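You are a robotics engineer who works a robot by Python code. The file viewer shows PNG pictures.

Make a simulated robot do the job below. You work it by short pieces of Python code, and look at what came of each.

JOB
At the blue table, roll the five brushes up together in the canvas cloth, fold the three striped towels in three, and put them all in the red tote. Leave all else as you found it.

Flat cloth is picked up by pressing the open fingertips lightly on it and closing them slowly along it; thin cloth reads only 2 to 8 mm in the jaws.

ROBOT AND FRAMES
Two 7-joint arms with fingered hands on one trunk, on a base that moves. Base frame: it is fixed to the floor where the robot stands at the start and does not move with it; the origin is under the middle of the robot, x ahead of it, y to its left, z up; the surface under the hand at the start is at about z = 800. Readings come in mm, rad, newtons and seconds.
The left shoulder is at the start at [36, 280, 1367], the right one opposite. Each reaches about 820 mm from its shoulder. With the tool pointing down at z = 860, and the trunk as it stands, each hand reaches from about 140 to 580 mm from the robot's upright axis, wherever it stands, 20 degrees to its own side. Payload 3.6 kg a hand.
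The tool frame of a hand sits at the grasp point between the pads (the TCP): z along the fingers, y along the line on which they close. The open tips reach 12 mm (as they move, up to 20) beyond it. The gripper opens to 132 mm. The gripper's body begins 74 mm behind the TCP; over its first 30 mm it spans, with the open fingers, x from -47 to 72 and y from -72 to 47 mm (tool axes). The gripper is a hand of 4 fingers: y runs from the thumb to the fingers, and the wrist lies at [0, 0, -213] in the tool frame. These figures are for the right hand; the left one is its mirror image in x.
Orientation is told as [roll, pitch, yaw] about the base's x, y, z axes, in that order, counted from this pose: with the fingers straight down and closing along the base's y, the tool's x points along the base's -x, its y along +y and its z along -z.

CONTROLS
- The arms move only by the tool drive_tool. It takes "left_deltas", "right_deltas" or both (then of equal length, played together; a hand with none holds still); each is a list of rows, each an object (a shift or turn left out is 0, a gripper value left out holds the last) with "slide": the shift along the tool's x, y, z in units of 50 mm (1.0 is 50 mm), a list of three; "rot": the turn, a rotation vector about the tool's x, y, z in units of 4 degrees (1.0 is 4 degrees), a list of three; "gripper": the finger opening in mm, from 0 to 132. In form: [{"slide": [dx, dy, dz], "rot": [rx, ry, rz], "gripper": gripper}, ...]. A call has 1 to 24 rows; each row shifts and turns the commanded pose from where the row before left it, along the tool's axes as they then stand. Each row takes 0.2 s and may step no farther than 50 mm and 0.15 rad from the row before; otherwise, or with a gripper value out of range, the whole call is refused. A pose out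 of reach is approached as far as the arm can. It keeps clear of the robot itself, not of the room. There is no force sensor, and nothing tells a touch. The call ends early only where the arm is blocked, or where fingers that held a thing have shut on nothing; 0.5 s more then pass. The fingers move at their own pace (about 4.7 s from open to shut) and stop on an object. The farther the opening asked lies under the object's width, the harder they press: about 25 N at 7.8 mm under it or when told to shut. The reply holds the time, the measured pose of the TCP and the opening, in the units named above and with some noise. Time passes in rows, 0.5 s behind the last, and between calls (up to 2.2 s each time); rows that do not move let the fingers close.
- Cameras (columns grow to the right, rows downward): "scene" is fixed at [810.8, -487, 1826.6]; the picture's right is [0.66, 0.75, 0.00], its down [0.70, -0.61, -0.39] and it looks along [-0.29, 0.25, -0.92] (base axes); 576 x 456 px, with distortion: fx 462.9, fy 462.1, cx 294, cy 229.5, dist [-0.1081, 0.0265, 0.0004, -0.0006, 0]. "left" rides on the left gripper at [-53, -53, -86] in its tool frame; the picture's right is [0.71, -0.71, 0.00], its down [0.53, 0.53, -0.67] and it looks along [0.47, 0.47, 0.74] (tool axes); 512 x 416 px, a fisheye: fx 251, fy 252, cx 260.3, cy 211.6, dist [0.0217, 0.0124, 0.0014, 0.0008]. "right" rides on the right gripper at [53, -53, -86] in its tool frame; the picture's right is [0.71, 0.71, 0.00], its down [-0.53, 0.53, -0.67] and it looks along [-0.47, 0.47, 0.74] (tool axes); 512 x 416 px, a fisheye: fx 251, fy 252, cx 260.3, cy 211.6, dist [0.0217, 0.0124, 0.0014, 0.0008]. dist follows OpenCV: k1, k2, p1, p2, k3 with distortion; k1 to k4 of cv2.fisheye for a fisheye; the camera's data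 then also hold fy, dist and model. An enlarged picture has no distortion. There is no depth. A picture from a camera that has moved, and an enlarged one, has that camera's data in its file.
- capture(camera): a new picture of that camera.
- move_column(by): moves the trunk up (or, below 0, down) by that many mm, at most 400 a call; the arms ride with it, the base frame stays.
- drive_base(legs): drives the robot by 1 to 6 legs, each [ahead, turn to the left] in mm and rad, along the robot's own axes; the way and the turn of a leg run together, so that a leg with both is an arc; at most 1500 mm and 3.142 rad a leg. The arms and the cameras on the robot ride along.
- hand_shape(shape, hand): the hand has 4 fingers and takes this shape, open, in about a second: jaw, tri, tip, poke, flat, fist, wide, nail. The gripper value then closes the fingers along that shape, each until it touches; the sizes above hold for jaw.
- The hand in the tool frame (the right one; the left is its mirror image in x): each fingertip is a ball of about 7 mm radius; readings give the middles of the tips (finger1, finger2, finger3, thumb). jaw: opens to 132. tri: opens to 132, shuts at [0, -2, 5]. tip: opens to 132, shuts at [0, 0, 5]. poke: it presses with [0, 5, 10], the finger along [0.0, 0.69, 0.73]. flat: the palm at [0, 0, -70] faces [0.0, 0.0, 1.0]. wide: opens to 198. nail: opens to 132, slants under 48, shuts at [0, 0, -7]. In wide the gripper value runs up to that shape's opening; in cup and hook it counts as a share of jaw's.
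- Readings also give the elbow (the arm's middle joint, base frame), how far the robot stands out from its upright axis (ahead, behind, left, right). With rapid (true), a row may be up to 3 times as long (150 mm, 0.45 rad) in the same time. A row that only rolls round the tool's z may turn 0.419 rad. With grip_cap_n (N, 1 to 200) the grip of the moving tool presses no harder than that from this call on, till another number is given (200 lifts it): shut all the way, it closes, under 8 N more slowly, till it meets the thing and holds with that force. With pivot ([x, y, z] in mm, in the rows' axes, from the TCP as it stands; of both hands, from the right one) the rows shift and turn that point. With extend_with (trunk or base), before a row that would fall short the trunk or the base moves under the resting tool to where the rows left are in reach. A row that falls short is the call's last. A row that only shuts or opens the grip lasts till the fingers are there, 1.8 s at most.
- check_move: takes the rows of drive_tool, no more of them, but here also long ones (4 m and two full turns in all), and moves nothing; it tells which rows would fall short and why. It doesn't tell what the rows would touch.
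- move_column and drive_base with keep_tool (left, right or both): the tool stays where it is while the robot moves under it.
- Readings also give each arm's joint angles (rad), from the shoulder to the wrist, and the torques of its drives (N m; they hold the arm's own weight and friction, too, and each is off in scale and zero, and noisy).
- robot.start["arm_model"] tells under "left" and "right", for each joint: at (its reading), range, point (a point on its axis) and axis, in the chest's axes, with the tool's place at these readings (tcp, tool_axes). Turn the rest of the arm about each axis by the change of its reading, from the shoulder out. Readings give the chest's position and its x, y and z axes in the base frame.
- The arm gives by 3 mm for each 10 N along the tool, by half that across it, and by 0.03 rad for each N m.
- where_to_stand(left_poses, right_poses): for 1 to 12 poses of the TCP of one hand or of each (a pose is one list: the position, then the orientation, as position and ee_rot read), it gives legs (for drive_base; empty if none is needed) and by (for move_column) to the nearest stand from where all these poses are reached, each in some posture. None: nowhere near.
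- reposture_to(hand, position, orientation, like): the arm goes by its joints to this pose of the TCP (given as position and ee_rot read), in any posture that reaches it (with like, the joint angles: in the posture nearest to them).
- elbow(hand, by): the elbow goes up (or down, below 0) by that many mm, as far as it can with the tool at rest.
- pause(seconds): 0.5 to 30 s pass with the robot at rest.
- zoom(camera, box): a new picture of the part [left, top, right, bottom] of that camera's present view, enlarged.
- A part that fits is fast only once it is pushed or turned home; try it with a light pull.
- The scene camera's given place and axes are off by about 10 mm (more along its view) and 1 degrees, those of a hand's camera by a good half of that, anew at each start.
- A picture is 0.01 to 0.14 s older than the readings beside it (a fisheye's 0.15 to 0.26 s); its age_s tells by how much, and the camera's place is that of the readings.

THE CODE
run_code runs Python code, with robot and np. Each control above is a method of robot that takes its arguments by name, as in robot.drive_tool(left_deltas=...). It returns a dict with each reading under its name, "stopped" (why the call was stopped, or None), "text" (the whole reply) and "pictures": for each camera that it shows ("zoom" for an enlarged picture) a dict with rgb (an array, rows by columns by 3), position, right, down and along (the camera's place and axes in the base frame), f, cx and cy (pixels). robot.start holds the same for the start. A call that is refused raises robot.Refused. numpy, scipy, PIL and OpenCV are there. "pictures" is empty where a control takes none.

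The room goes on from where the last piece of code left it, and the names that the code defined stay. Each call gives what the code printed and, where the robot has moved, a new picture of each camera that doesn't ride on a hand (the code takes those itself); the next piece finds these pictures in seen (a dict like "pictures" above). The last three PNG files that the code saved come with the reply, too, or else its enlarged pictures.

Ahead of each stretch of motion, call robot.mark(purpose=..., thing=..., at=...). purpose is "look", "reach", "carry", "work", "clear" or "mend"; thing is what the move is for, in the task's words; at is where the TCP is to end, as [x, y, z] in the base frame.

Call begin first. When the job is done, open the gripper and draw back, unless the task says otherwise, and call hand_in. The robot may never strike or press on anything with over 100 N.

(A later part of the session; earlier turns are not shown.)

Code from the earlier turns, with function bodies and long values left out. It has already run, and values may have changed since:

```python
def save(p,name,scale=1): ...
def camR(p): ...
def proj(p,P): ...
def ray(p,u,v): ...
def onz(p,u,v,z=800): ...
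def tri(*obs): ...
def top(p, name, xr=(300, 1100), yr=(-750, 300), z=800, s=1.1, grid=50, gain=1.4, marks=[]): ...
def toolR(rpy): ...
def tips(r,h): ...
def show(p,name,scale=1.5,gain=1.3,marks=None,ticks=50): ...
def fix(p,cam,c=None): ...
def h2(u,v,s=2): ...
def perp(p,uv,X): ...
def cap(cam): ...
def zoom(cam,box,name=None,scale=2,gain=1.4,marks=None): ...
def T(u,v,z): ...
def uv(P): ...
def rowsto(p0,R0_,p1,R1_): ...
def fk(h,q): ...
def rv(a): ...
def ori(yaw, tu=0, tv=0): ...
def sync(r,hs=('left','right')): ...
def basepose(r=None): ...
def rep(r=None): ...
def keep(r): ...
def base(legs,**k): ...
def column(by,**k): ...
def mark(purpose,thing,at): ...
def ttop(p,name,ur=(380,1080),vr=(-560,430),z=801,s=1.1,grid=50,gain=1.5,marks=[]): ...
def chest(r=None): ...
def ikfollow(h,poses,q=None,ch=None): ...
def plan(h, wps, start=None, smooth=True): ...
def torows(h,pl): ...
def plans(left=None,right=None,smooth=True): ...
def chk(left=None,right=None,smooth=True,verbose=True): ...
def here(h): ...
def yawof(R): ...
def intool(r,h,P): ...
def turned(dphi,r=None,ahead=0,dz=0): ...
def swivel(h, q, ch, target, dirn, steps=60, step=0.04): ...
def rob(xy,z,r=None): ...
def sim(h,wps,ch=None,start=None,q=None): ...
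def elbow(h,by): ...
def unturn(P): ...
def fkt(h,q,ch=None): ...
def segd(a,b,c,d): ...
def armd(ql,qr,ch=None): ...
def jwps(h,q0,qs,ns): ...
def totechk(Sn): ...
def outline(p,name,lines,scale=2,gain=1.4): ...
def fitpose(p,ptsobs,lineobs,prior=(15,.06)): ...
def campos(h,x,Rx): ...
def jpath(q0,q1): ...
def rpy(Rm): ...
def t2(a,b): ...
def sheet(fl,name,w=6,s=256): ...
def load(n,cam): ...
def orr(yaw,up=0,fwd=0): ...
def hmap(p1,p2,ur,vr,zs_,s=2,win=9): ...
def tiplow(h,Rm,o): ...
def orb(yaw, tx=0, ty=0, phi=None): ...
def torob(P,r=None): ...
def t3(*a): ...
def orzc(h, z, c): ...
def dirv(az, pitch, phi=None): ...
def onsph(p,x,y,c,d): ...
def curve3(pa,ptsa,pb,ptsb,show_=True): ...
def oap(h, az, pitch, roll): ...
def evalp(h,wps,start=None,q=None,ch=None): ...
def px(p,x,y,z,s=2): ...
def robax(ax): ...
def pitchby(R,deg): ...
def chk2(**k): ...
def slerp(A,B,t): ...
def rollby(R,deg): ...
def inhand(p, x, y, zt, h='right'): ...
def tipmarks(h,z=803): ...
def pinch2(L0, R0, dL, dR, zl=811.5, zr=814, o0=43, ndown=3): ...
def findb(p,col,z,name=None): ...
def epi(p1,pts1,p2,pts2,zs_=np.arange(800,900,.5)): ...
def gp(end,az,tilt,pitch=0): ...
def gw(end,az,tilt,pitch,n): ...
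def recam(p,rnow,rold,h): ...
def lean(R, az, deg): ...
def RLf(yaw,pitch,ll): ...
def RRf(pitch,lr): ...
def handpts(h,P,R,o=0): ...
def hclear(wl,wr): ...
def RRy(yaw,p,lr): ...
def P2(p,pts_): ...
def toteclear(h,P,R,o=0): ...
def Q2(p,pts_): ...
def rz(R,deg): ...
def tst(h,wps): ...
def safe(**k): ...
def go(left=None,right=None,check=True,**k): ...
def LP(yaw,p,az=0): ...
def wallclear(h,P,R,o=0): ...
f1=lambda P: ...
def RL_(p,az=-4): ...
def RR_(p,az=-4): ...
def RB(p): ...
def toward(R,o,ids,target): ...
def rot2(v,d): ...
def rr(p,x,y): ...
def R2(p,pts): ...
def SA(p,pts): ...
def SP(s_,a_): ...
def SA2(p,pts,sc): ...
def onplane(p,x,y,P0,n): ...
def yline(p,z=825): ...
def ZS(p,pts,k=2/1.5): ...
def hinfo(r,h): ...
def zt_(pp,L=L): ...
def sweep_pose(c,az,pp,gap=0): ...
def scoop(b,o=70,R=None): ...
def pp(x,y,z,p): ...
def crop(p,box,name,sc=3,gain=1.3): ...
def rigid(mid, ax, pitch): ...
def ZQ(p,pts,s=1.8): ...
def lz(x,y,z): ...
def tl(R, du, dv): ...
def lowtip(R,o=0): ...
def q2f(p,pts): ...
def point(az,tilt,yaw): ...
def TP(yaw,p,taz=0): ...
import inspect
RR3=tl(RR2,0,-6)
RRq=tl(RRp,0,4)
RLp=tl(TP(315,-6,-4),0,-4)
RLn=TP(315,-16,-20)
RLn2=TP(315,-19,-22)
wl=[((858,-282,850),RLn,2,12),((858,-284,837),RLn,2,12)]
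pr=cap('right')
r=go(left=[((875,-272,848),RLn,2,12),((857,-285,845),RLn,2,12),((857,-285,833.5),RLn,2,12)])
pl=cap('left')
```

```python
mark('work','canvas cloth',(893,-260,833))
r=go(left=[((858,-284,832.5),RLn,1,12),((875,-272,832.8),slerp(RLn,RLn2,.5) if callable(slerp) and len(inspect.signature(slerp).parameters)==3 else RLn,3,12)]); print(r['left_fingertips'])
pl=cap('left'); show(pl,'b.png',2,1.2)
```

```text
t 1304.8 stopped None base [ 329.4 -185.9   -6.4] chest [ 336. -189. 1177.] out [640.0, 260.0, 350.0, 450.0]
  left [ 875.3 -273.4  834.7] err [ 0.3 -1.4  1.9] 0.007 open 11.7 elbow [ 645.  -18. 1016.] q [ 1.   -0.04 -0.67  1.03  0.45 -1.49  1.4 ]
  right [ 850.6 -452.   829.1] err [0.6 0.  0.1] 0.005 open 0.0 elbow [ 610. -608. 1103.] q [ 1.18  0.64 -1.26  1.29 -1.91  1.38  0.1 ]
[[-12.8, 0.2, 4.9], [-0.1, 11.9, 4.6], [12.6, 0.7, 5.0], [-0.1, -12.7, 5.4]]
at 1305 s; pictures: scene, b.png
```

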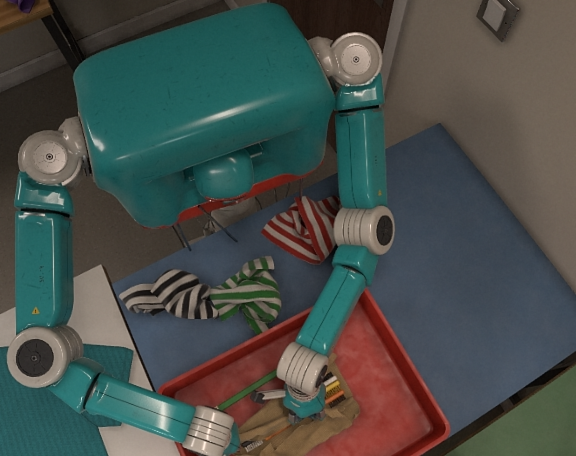

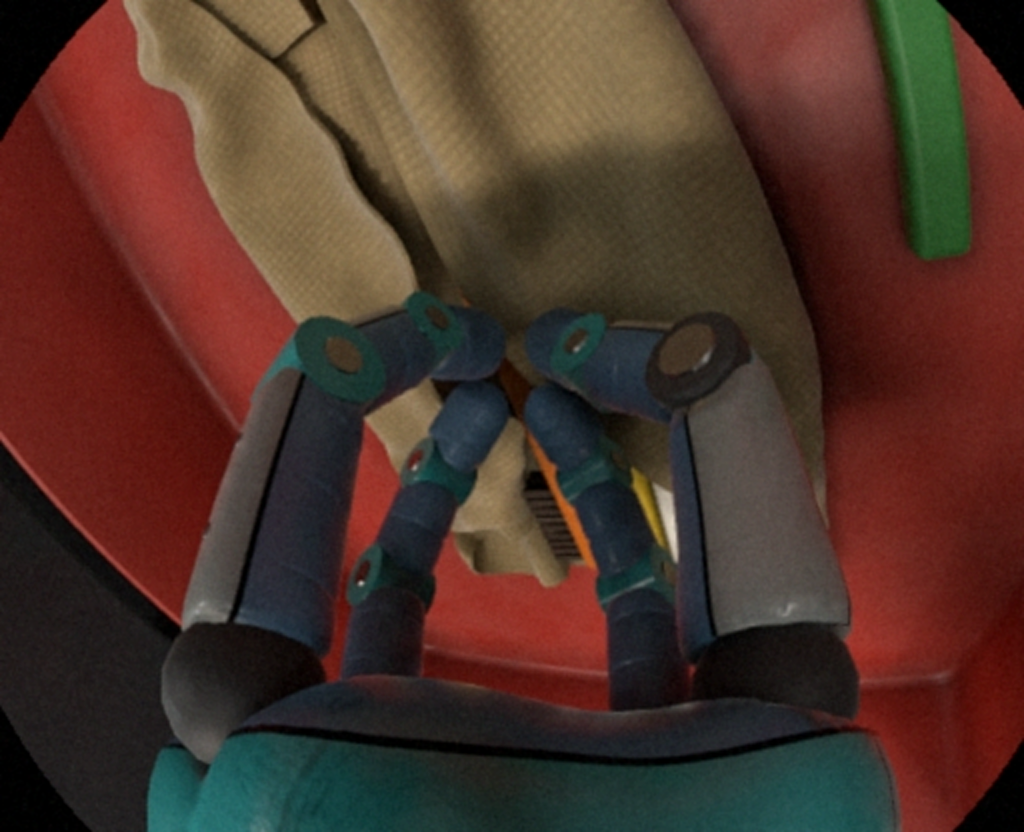

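```python
r=go(left=[((887,-254,833.5),RLn2,3,12)]); print(r['left_fingertips'])
RLn3=TP(315,-16,-10)
mark('reach','canvas cloth',(856,-190,834))
r=go(left=[((887,-252,852),RLn2,2,12),((858,-190,862),RLn3,4,12)])
pl=cap('left'); show(pl,'b.png',2,1.2,marks=tipmarks('left',822))
pr=cap('right'); show(pr,'c.png',2,1.1)
pz=zoom('scene',[195,320,435,456],'a.png',1.8,1.0)
```

```text
t 1306.0 stopped None base [ 329.4 -185.9   -6.4] chest [ 335. -189. 1177.] out [640.0, 260.0, 350.0, 450.0]
  left [ 887.2 -255.2  834.8] err [ 0.2 -1.2  1.3] 0.006 open 11.9 elbow [ 647.   -0. 1010.] q [ 0.97  0.01 -0.67  1.08  0.45 -1.48  1.37]
  right [ 850.5 -452.   829.1] err [ 0.5 -0.   0.1] 0.005 open 0.0 elbow [ 610. -608. 1103.] q [ 1.18  0.64 -1.26  1.29 -1.91  1.38  0.1 ]
[[-12.8, 0.2, 4.9], [-0.1, 11.9, 4.6], [12.6, 0.7, 5.0], [-0.1, -12.7, 5.4]]
t 1307.7 stopped None base [ 329.4 -185.9   -6.4] chest [ 336. -189. 1177.] out [640.0, 260.0, 350.0, 450.0]
  left [ 859.  -190.3  863.4] err [ 1.  -0.3  1.4] 0.003 open 11.5 elbow [641.  48. 986.] q [ 0.86  0.14 -0.62  1.43  0.44 -1.75  1.58]
  right [ 850.8 -452.3  829.1] err [ 0.8 -0.3  0.1] 0.005 open 0.0 elbow [ 610. -608. 1103.] q [ 1.18  0.64 -1.26  1.29 -1.91  1.38  0.1 ]
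at 1308 s; pictures: scene, b.png, c.png, a.png
```

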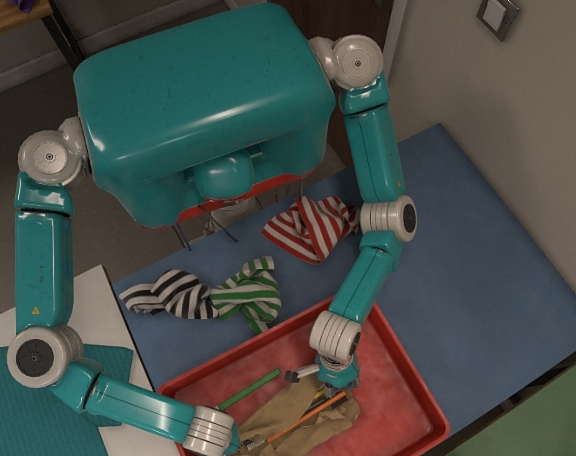

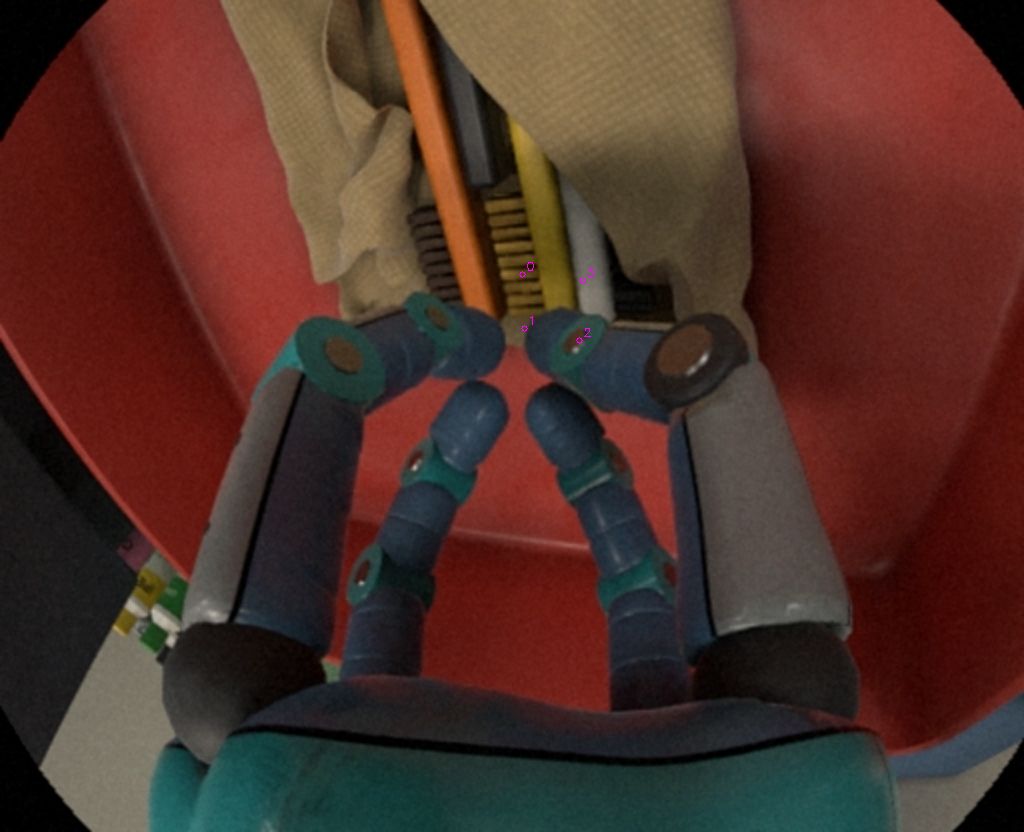

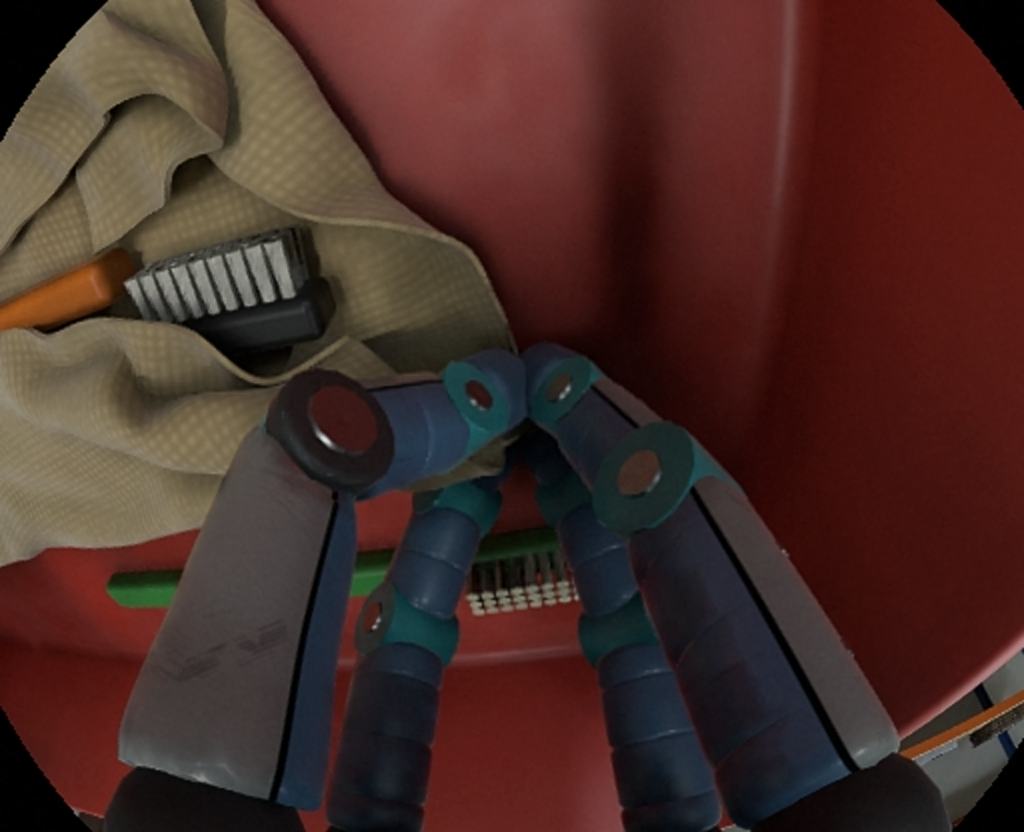

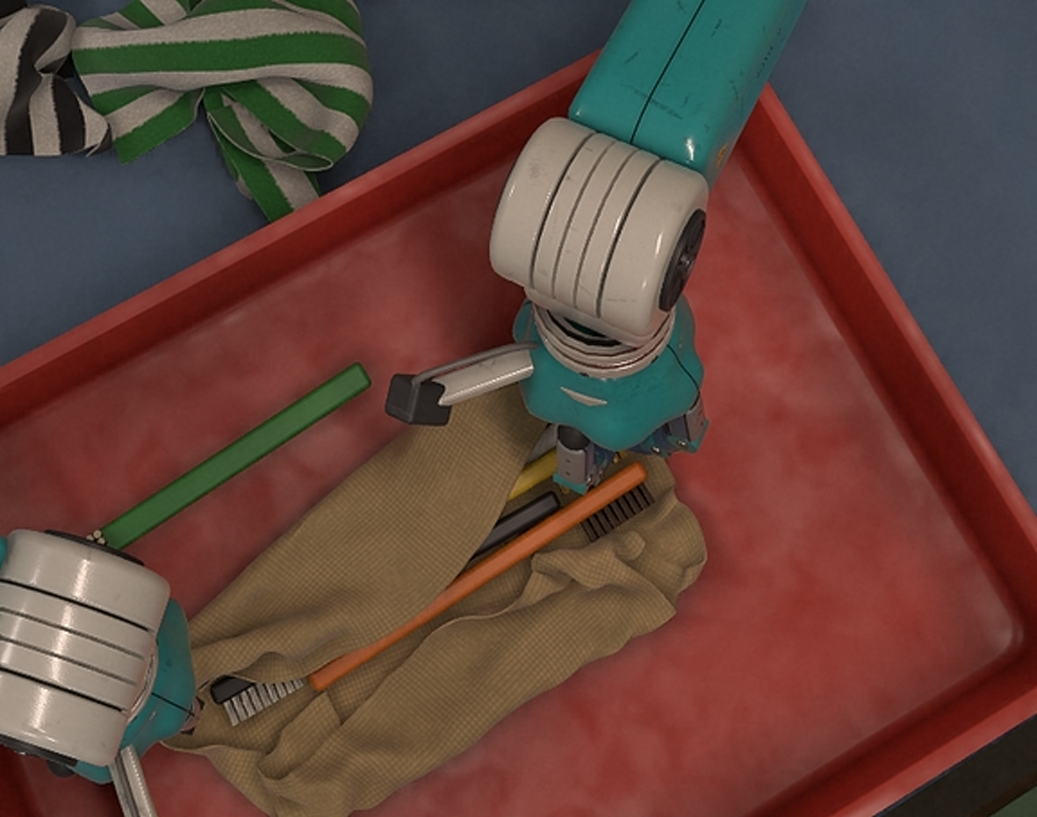

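```python
RLc=TP(315,-6,-6)
wl=[((820,-188,858),RLc,4,38)]
tst('left',wl+[((818,-190,820),RLc,3)])
mark('reach','canvas cloth',(818,-190,820))
r=go(left=wl)
pl2=cap('left'); show(pl2,'b.png',2,1.2,marks=tipmarks('left',812))
pz=zoom('scene',[270,350,380,440],'a.png',1.8,1.2)
```

```text
left q [ 0.8   0.08 -0.62  1.36  0.47 -1.8   1.63] elbow vmax 46 zmin 970 rob [268. 255. 970.] err 0.1 ['every row is in reach']
t 1308.9 stopped None base [ 329.4 -185.9   -6.4] chest [ 336. -189. 1177.] out [640.0, 260.0, 350.0, 450.0]
  left [ 820.8 -188.7  858.1] err [ 0.8 -0.7  0.1] 0.001 open 37.4 elbow [634.  35. 982.] q [ 0.84  0.09 -0.58  1.42  0.5  -1.9   1.65]
  right [ 850.6 -452.1  829. ] err [ 0.6 -0.1  0. ] 0.005 open 0.0 elbow [ 610. -608. 1103.] q [ 1.18  0.64 -1.26  1.29 -1.91  1.38  0.1 ]
at 1309 s; pictures: scene, b.png, a.png
```

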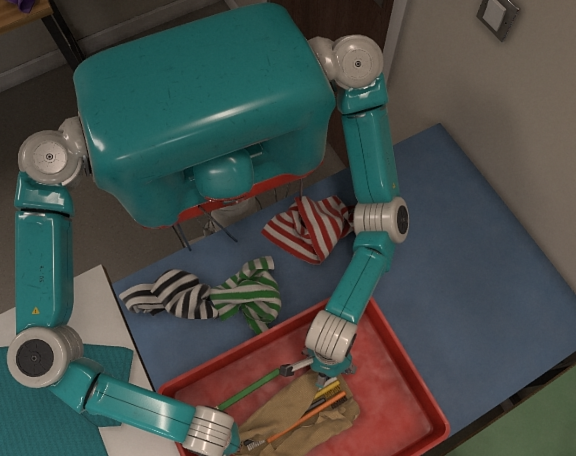

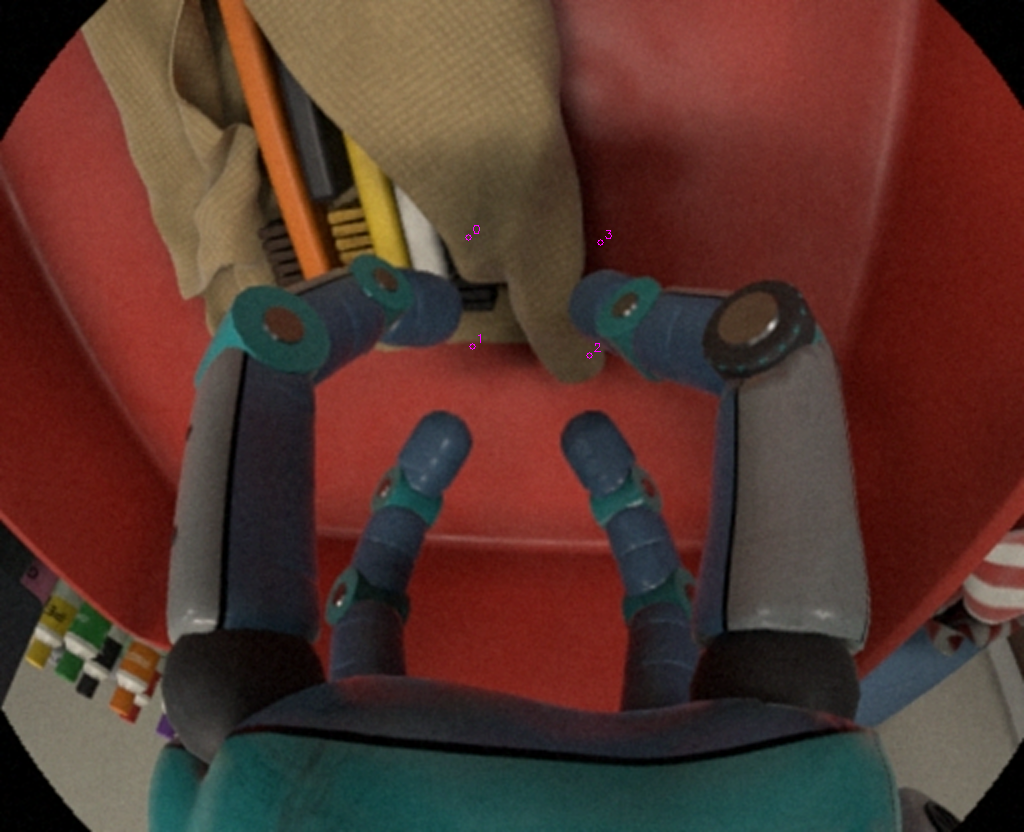

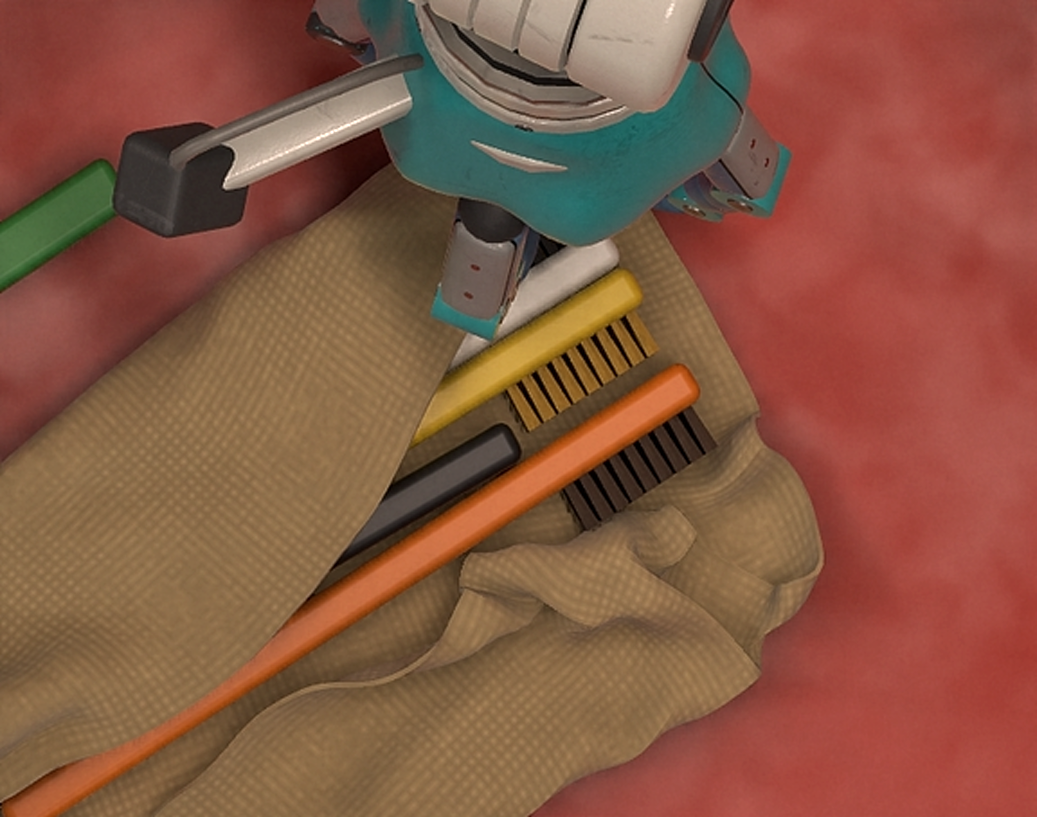

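```python
print(Q2(pl2,[(600,378,825),(560,375,825),(510,285,822),(585,250,815),(497,295,820),(460,295,820)]))
r=go(left=[((808,-183,838),RLc,2,31),((807,-182,821),RLc,2,31)])
pl=cap('left'); show(pl,'b.png',2,1.2)
r=go(left=[(None,None,1,0)],grip_cap_n=9)
print(r['left_fingertips'])
pl=cap('left'); show(pl,'c.png',2,1.2)
```

```text
[(802, -169), (814, -170), (825, -198), (805, -204), (830, -194), (840, -194)]
t 1310.1 stopped None base [ 329.4 -185.9   -6.4] chest [ 336. -189. 1177.] out [640.0, 260.0, 350.0, 450.0]
  left [ 807.8 -183.1  821.7] err [ 0.8 -1.1  0.7] 0.001 open 29.3 elbow [618.  45. 962.] q [ 0.76  0.09 -0.62  1.43  0.46 -1.84  1.64]
  right [ 850.7 -452.2  829. ] err [ 0.7 -0.2  0. ] 0.005 open 0.0 elbow [ 610. -608. 1103.] q [ 1.18  0.64 -1.26  1.29 -1.91  1.38  0.1 ]
t 1311.9 stopped None base [ 329.4 -185.9   -6.4] chest [ 336. -189. 1177.] out [640.0, 260.0, 350.0, 450.0]
  left [ 807.8 -183.1  822.7] err [ 0.8 -1.1  1.7] 0.003 open 0.0 elbow [619.  45. 962.] q [ 0.76  0.09 -0.62  1.44  0.46 -1.85  1.64]
  right [ 850.5 -452.1  829. ] err [ 0.5 -0.1  0. ] 0.005 open 0.0 elbow [ 610. -608. 1103.] q [ 1.18  0.64 -1.26  1.29 -1.91  1.38  0.1 ]
[[-6.5, -0.4, 9.8], [0.2, 4.9, 10.0], [5.8, -0.4, 8.7], [-0.3, -3.1, 5.9]]
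at 1312 s; pictures: scene, b.png, c.png
```

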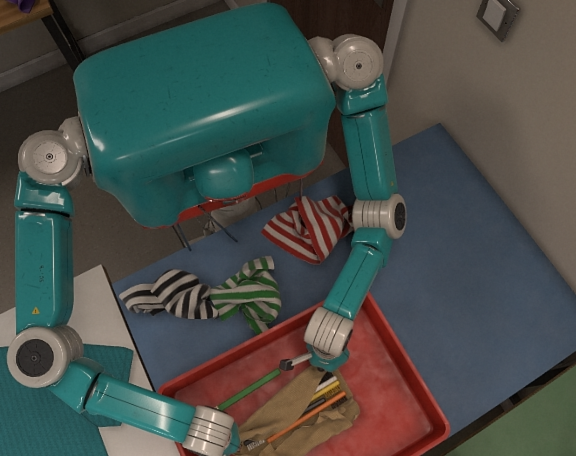

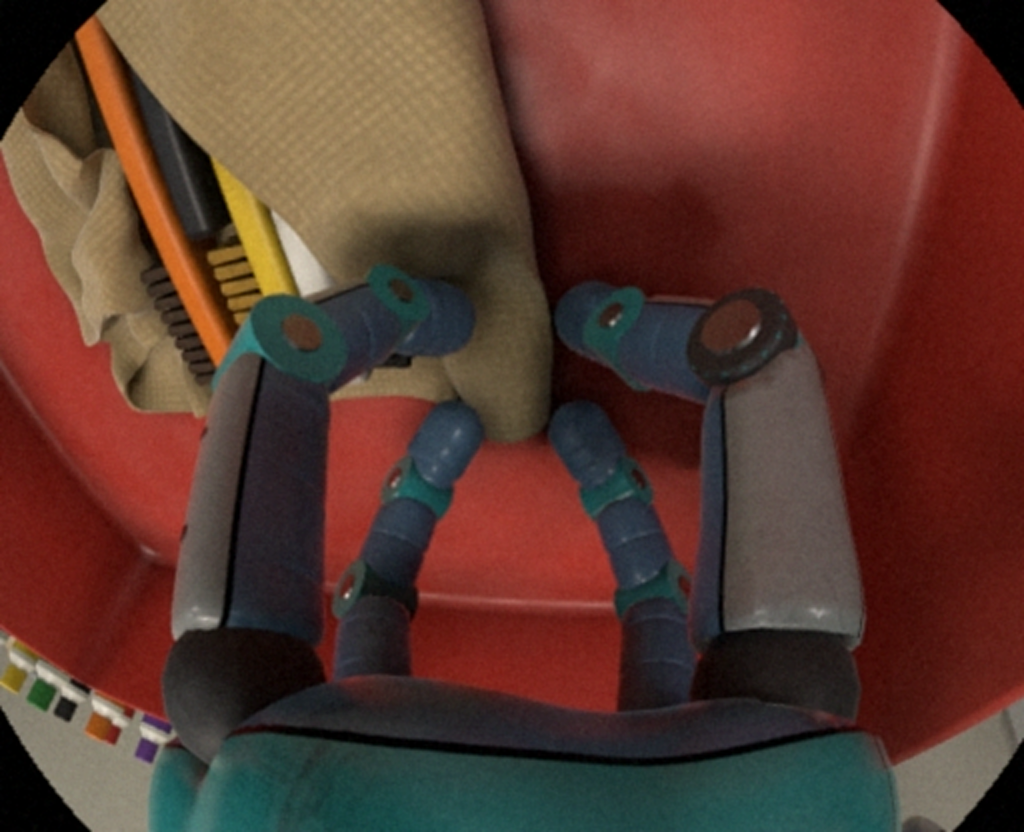

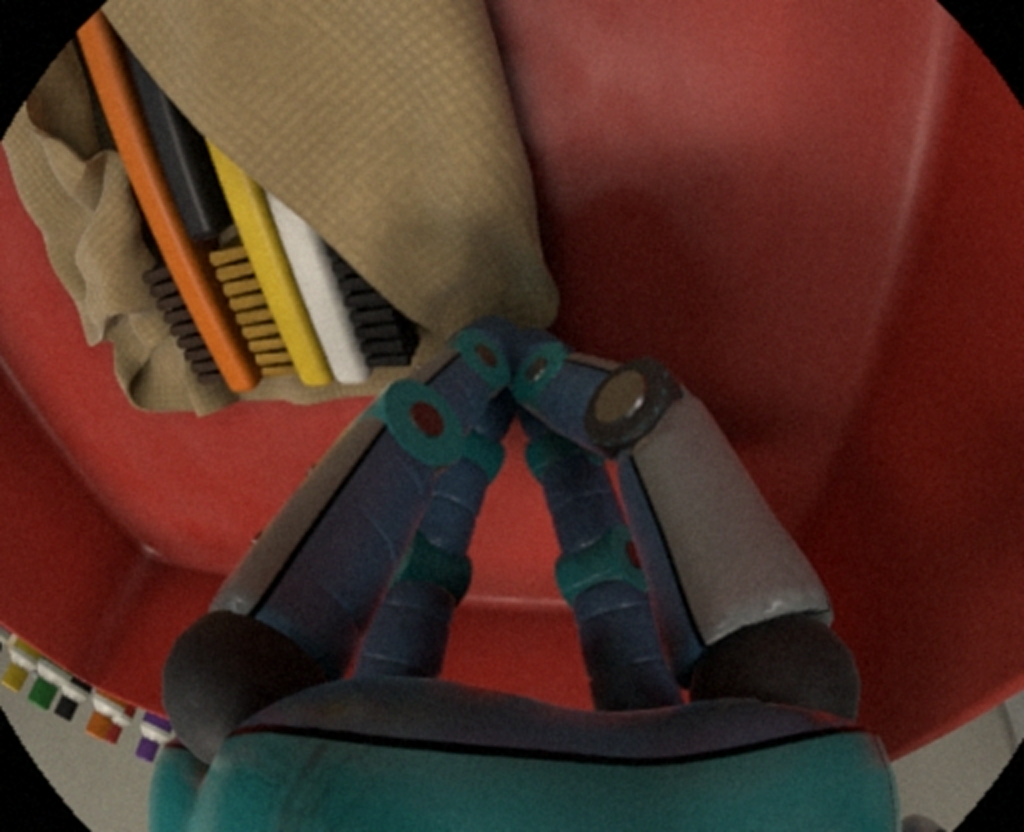

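```python
mark('work','canvas cloth',(860,-180,842))
r=go(left=[((812,-182,840),RLc,2),((835,-180,846),RLc,2)])
print(r['left_fingertips'])
pl=cap('left'); show(pl,'c.png',2,1.2)
```

```text
t 1313.9 stopped None base [ 329.4 -185.9   -6.4] chest [ 336. -189. 1177.] out [640.0, 260.0, 350.0, 450.0]
  left [ 836.3 -180.3  845.5] err [ 1.3 -0.3 -0.5] 0.001 open 0.0 elbow [637.  39. 983.] q [ 0.85  0.1  -0.57  1.35  0.49 -1.85  1.6 ]
  right [ 850.7 -452.2  829. ] err [ 0.7 -0.2  0. ] 0.005 open 0.0 elbow [ 610. -608. 1103.] q [ 1.18  0.64 -1.26  1.29 -1.91  1.38  0.1 ]
[[-7.5, 0.2, 8.3], [0.6, 6.3, 6.6], [7.6, -0.3, 6.8], [-0.2, -4.3, 5.3]]
at 1314 s; pictures: scene, c.png
```

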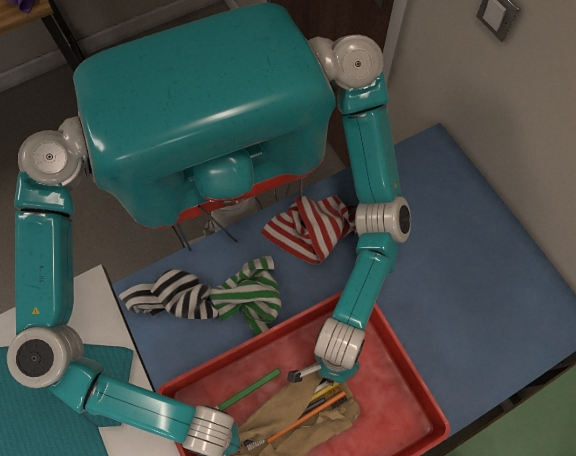

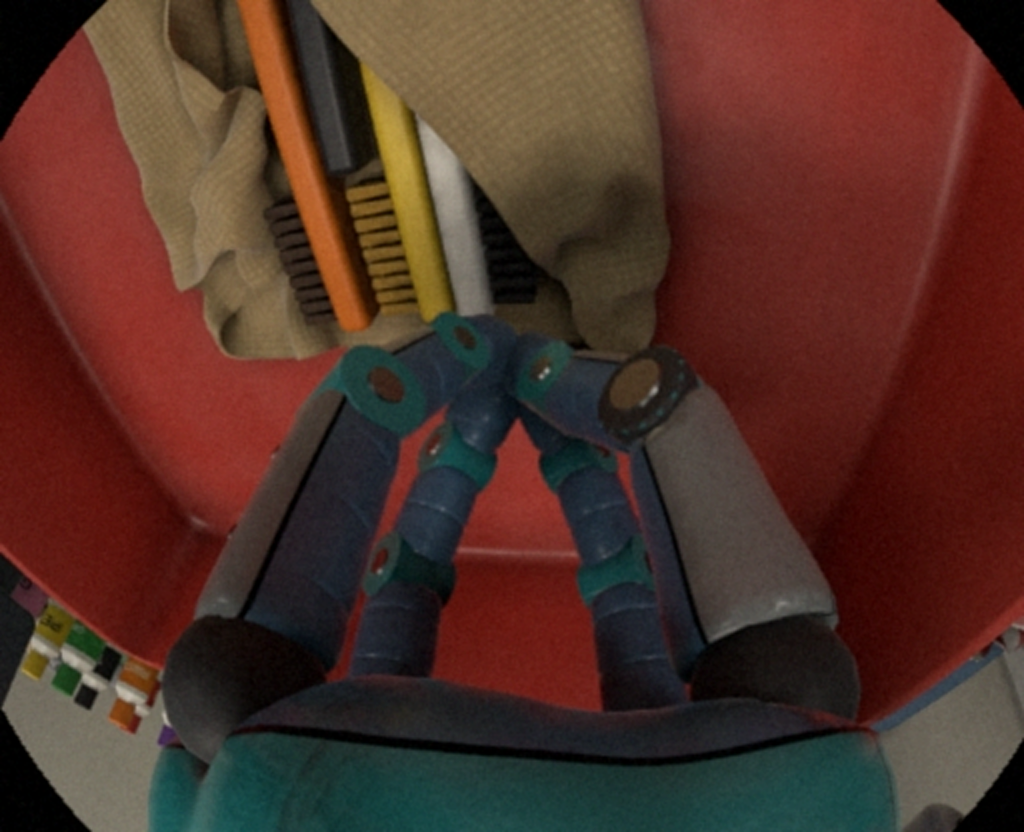

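```python
print(Q2(pl,[(545,270,821),(470,180,822),(420,115,822),(535,300,820),(480,200,820),(665,250,812)]))
RLn3=TP(315,-16,-8)
print(lowtip(RLn3,12))
mark('mend','canvas cloth',(842,-222,833))
r=go(left=[((842,-222,850),RLn3,4,12)],grip_cap_n=12)
pl=cap('left'); show(pl,'c.png',2,1.2,marks=tipmarks('left',822))
```

```text
[(830, -198), (844, -221), (853, -237), (833, -190), (843, -216), (801, -199)]
[[ -6.106  10.141  -7.34 ]
 [ 11.394   7.681  -2.273]
 [  8.836 -10.525  -2.273]
 [ -8.665  -8.065  -7.34 ]]
t 1315.2 stopped None base [ 329.4 -185.9   -6.4] chest [ 336. -189. 1177.] out [640.0, 260.0, 350.0, 450.0]
  left [ 842.8 -222.3  850.4] err [ 0.8 -0.3  0.4] 0.004 open 11.9 elbow [632.  20. 982.] q [ 0.86  0.04 -0.65  1.36  0.37 -1.74  1.64]
  right [ 850.7 -452.1  829. ] err [ 0.7 -0.1  0. ] 0.005 open 0.0 elbow [ 610. -608. 1103.] q [ 1.18  0.64 -1.26  1.29 -1.91  1.38  0.1 ]
at 1315 s; pictures: scene, c.png
```

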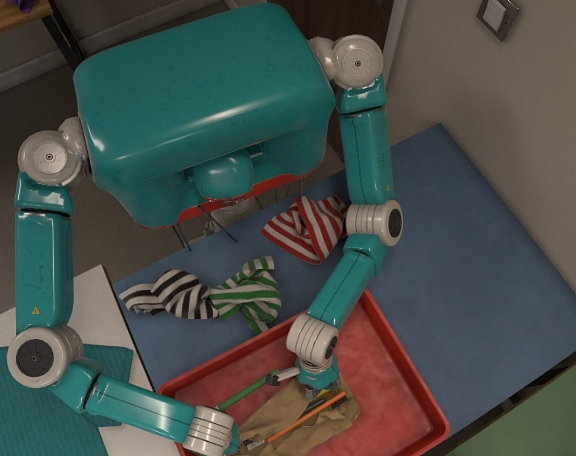

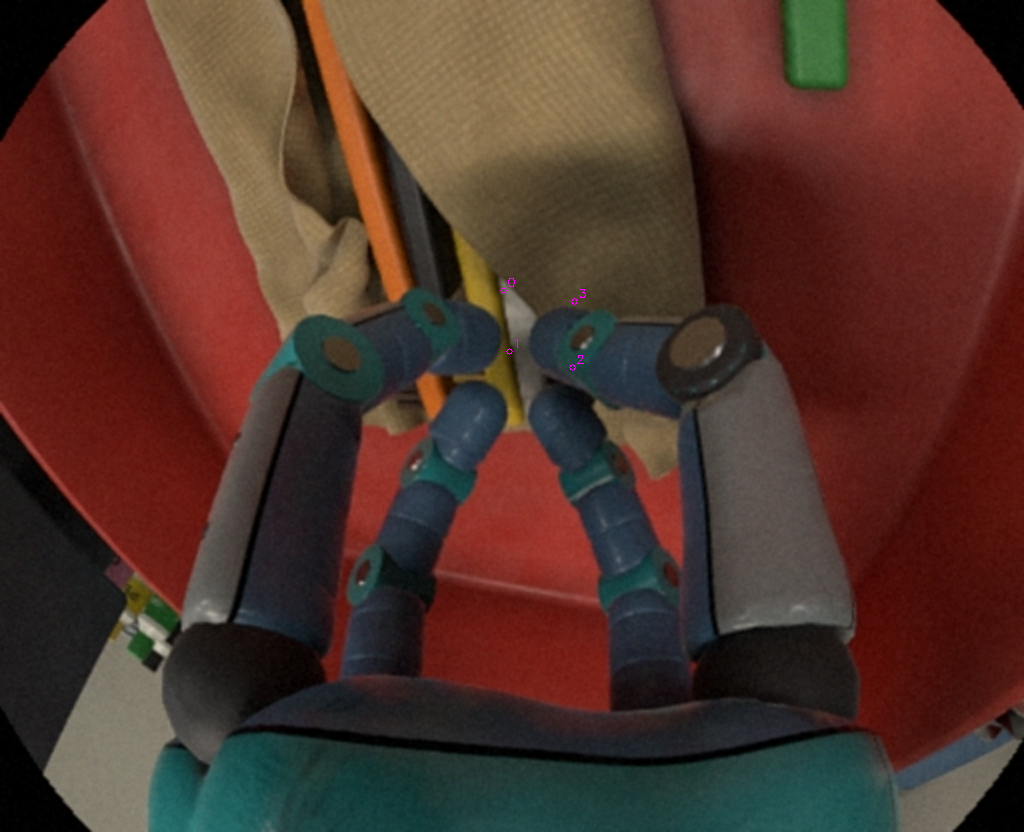

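```python
mark('work','canvas cloth',(878,-208,833.5))
r=go(left=[((840,-226,833),RLn3,2,12)]); print(r['left_fingertips'])
r=go(left=[((860,-218,833.2),RLn3,3,12)]); print(r['left_fingertips'])
pl=cap('left'); show(pl,'c.png',2,1.2)
```

```text
t 1316.0 stopped None base [ 329.4 -185.9   -6.4] chest [ 336. -189. 1177.] out [640.0, 260.0, 350.0, 450.0]
  left [ 840.6 -225.9  832.7] err [ 0.6  0.1 -0.3] 0.006 open 11.0 elbow [626.  18. 977.] q [ 0.84  0.03 -0.66  1.33  0.36 -1.7   1.64]
  right [ 850.6 -452.1  829. ] err [ 0.6 -0.1  0. ] 0.005 open 0.0 elbow [ 610. -608. 1103.] q [ 1.18  0.64 -1.26  1.29 -1.91  1.38  0.1 ]
[[-12.4, -0.3, 5.8], [0.0, 12.1, 6.4], [12.9, 0.3, 6.2], [-0.6, -12.9, 5.2]]
t 1317.1 stopped None base [ 329.4 -185.9   -6.4] chest [ 336. -189. 1176.] out [640.0, 260.0, 350.0, 450.0]
  left [ 860.7 -218.5  833.1] err [ 0.7 -0.5 -0.1] 0.005 open 11.3 elbow [636.  21. 987.] q [ 0.88  0.05 -0.65  1.26  0.39 -1.66  1.62]
  right [ 850.7 -452.2  829. ] err [ 0.7 -0.2  0. ] 0.005 open 0.0 elbow [ 610. -609. 1103.] q [ 1.18  0.64 -1.26  1.29 -1.91  1.38  0.1 ]
[[-12.4, -0.3, 5.8], [0.0, 12.1, 6.4], [11.5, 0.1, 5.1], [0.0, -12.5, 4.9]]
at 1317 s; pictures: scene, c.png
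```

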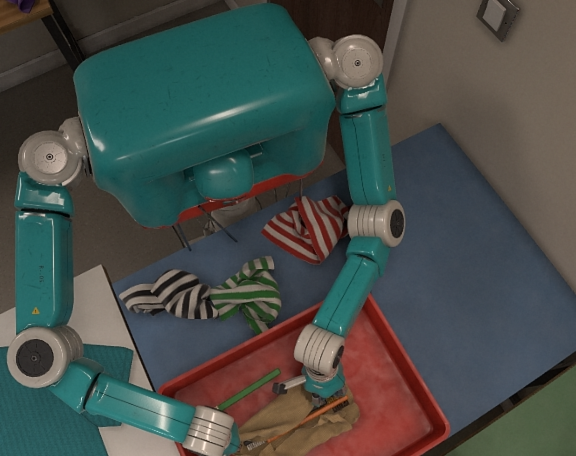

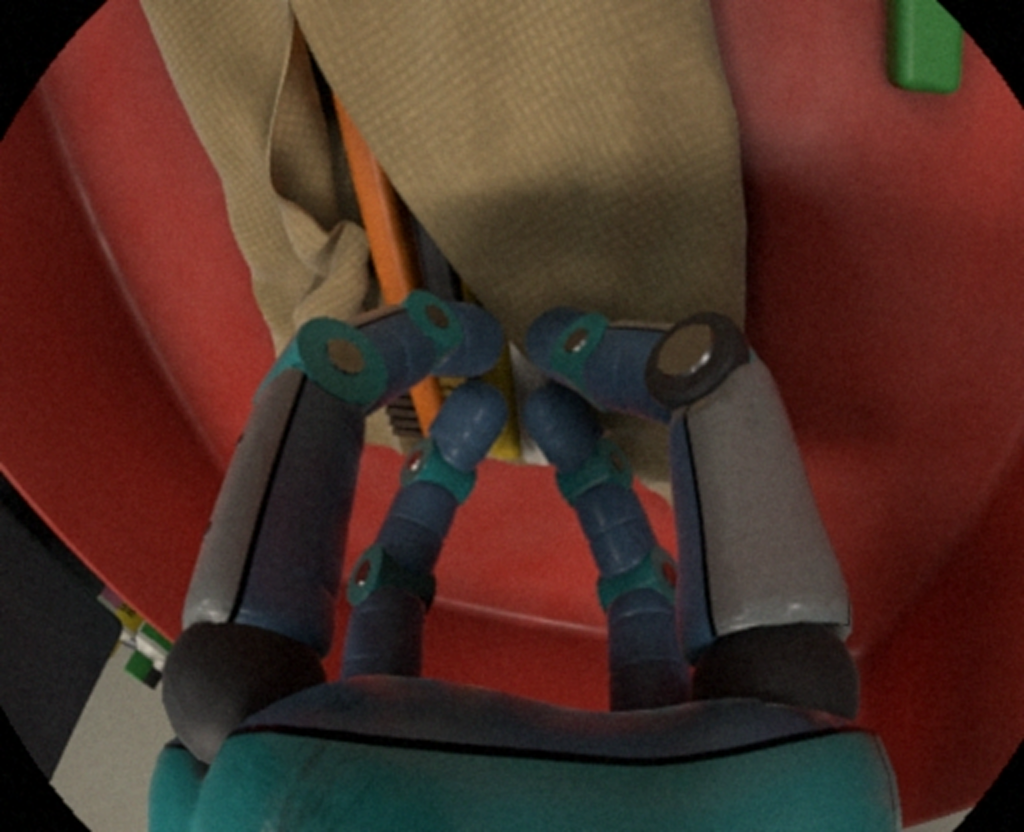

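```python
mark('clear','canvas cloth',(850,-452,860))
r=go(right=[(None,None,1,28)],grip_cap_n=12)
RLh=TP(315,-24,-16)
mark('reach','green brush and far flap',(791,-446,860))
wl=[((862,-216,855),RLn3,2,20),((940,-190,885),RLh,5,38)]
wr=[((848,-450,858),RRq,2,32),((792,-445,868),RR3,5,36)]
tst('left',wl);tst('right',wr)
r=go(left=wl,right=wr)
pl=cap('left'); show(pl,'b.png',2,1.2,marks=tipmarks('left',815))
pr=cap('right'); show(pr,'c.png',2,1.1,marks=tipmarks('right',824))
pz=zoom('scene',[225,350,375,456],'a.png',1.8,1.2)
```

```text
t 1318.6 stopped None base [ 329.4 -185.9   -6.4] chest [ 336. -189. 1176.] out [640.0, 260.0, 350.0, 450.0]
  left [ 860.1 -218.3  833.4] err [ 0.1 -0.3  0.2] 0.004 open 11.0 elbow [636.  21. 987.] q [ 0.88  0.05 -0.65  1.27  0.39 -1.66  1.62]
  right [ 850.5 -452.2  829.1] err [ 0.5 -0.2  0.1] 0.005 open 28.4 elbow [ 610. -609. 1103.] q [ 1.18  0.64 -1.26  1.29 -1.91  1.38  0.1 ]
left q [ 0.99  0.16 -0.59  1.19  0.46 -1.51  1.38] elbow vmax 44 zmin 989 rob [ 309.  266. 1021.] err 0.0 ['every row is in reach']
right q [ 1.15  0.81 -1.19  1.58 -1.77  1.44  0.02] elbow vmax -611 zmin 1111 rob [ 308. -436. 1117.] err 0.0 ['every row is in reach']
t 1320.9 stopped None base [ 329.4 -185.9   -6.4] chest [ 336. -189. 1176.] out [640.0, 260.0, 350.0, 500.0]
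  left [ 941.4 -189.6  884.9] err [ 1.4  0.4 -0.1] 0.003 open 37.8 elbow [ 665.   43. 1020.] q [ 0.98  0.16 -0.58  1.2   0.46 -1.51  1.37]
  right [ 792.1 -444.8  868. ] err [0.1 0.2 0. ] 0.003 open 35.5 elbow [ 586. -654. 1119.] q [ 1.15  0.81 -1.19  1.59 -1.76  1.44  0.02]
at 1321 s; pictures: scene, b.png, c.png, a.png
```

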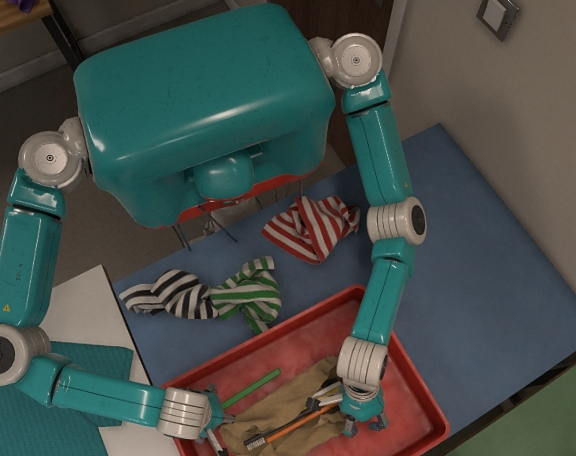

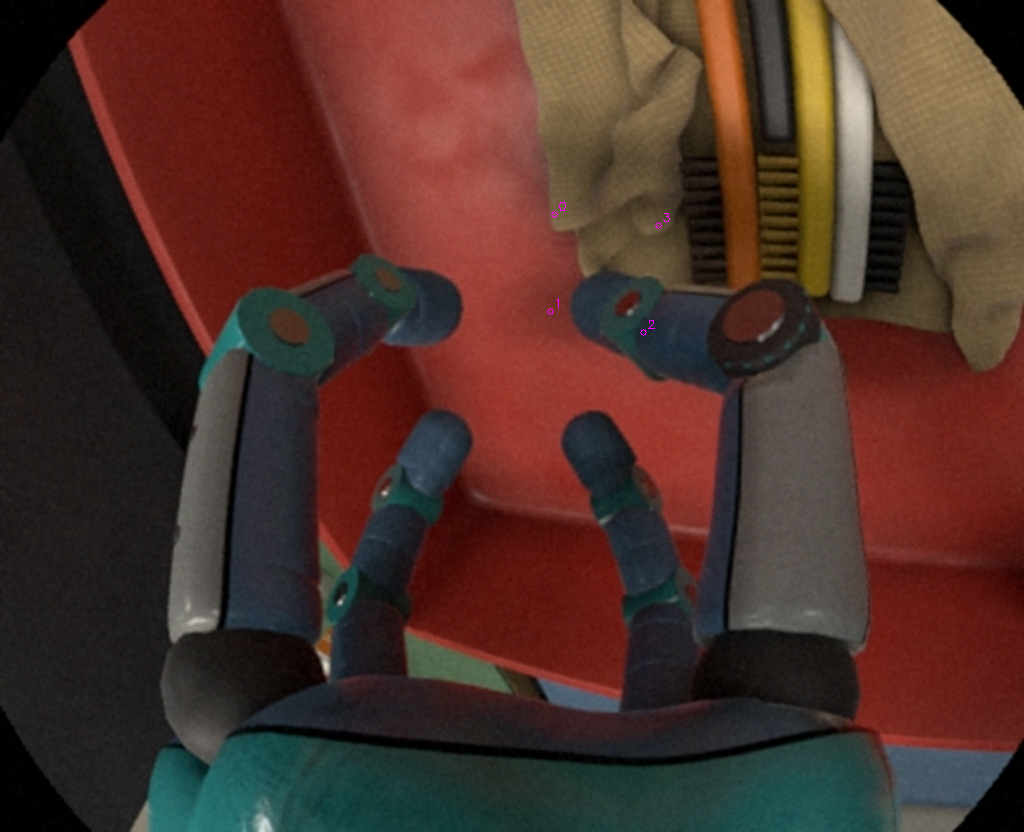

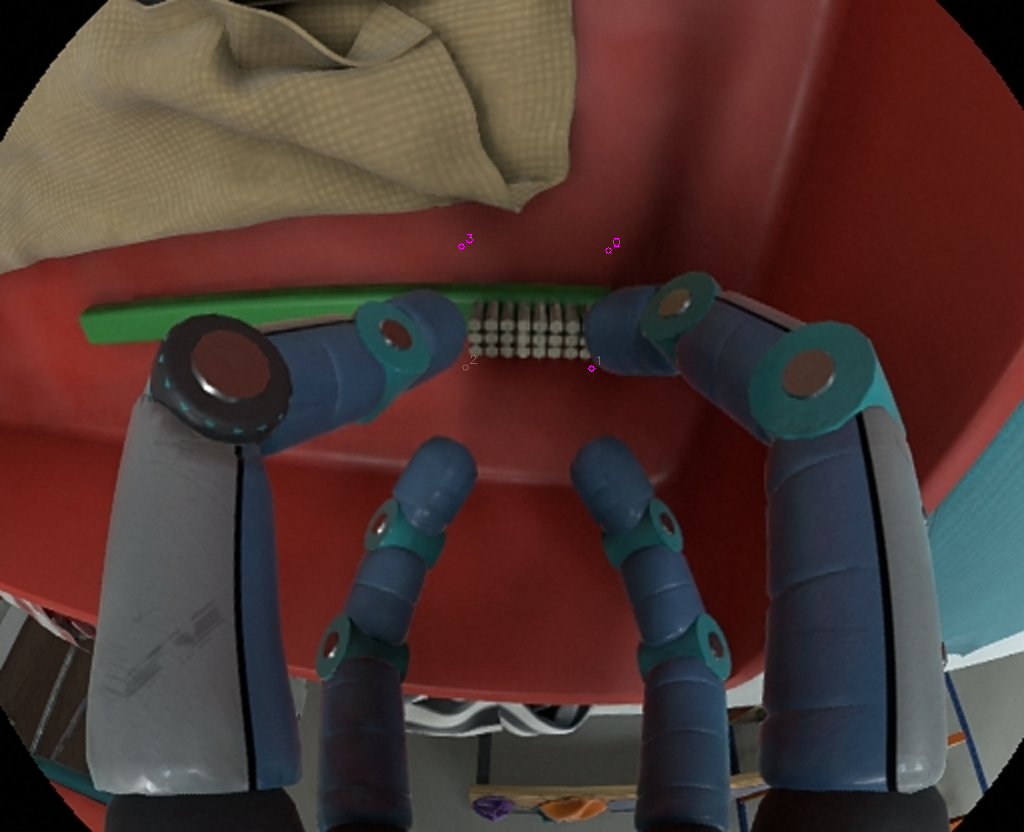

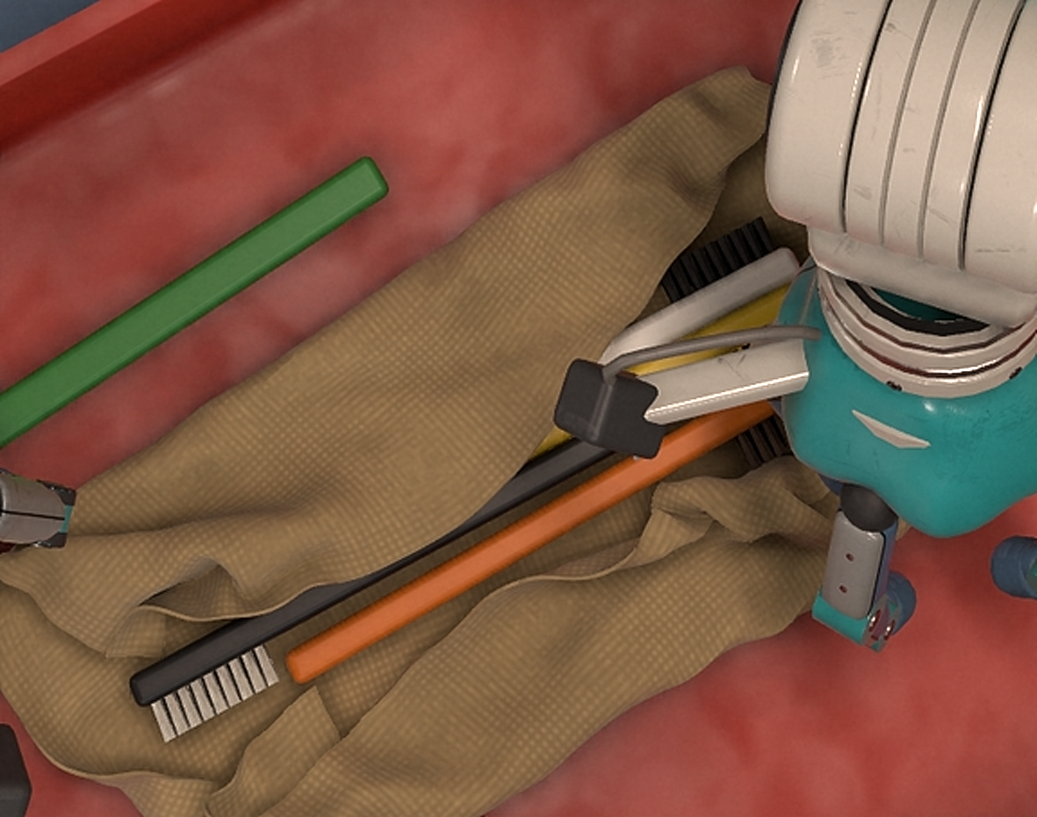

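```python
print('L',Q2(pl,[(555,225,810),(540,100,812),(520,0,812),(700,62,826),(640,100,820),(620,10,826),(655,230,815),(690,160,820),(730,100,820),(850,100,820)]))
print('S',ZQ(pz,[(295,668,820),(140,688,820),(315,688,810),(350,735,822),(490,595,826),(600,575,824),(655,487,826),(480,810,808),(700,680,808),(210,805,822)]))
RRf_=TP(135,-22,-4)
RLh=TP(315,-25,-18)
wl=[((934,-228,856),RLh,5,12)]
wr=[((850,-430,885),None,2,24),((930,-398,862),RRf_,4,12)]
tst('left',wl+[((966,-215,821),RLh,4)]);tst('right',wr+[((964,-402,824),RRf_,4)])
print(hclear([((934,-228,822),RLh)],[((930,-398,824),RRf_)]))
```

```text
L [(957, -206), (951, -247), (949, -278), (901, -249), (919, -241), (918, -265), (923, -202), (909, -223), (896, -238), (865, -236)]
S [(893, -373), (876, -416), (901, -371), (917, -367), (904, -312), (915, -280), (902, -254), (954, -343), (955, -268), (914, -411)]
left q [ 1.04  0.04 -0.61  0.8   0.44 -1.21  1.28] elbow vmax 34 zmin 1017 rob [ 310.  224. 1030.] err 0.0 ['every row is in reach']
right q [ 1.24  0.37 -1.26  0.84 -2.06  1.05 -0.04] elbow vmax -526 zmin 1093 rob [ 342. -304. 1093.] err 0.0 ['every row is in reach']
[38]
at 1321 s; pictures: scene
```

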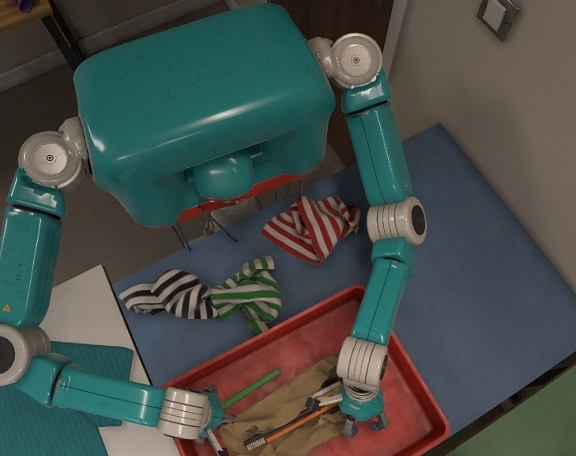

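```python
mark('reach','canvas cloth',(930,-398,824))
r=go(left=[((936,-232,856),RLh,6,12)],right=wr)
pl=cap('left'); show(pl,'b.png',2,1.2,marks=tipmarks('left',815))
pr=cap('right'); show(pr,'c.png',2,1.1,marks=tipmarks('right',815))
print(lowtip(RRf_,12))
```

```text
t 1322.6 stopped None base [ 329.4 -185.9   -6.4] chest [ 336. -189. 1176.] out [680.0, 260.0, 350.0, 410.0]
  left [ 936.9 -232.4  856.2] err [ 0.9 -0.4  0.2] 0.004 open 11.3 elbow [ 658.   10. 1021.] q [ 1.01  0.06 -0.62  1.04  0.41 -1.4   1.37]
  right [ 930.3 -397.3  862. ] err [0.3 0.7 0. ] 0.003 open 13.1 elbow [ 628. -571. 1111.] q [ 1.25  0.53 -1.26  1.19 -2.09  1.18  0.15]
[[ 9.73  -9.895 -1.192]
 [-7.275 -8.706 -8.079]
 [-5.993  9.634 -8.079]
 [11.012  8.445 -1.192]]
at 1323 s; pictures: scene, b.png, c.png
```

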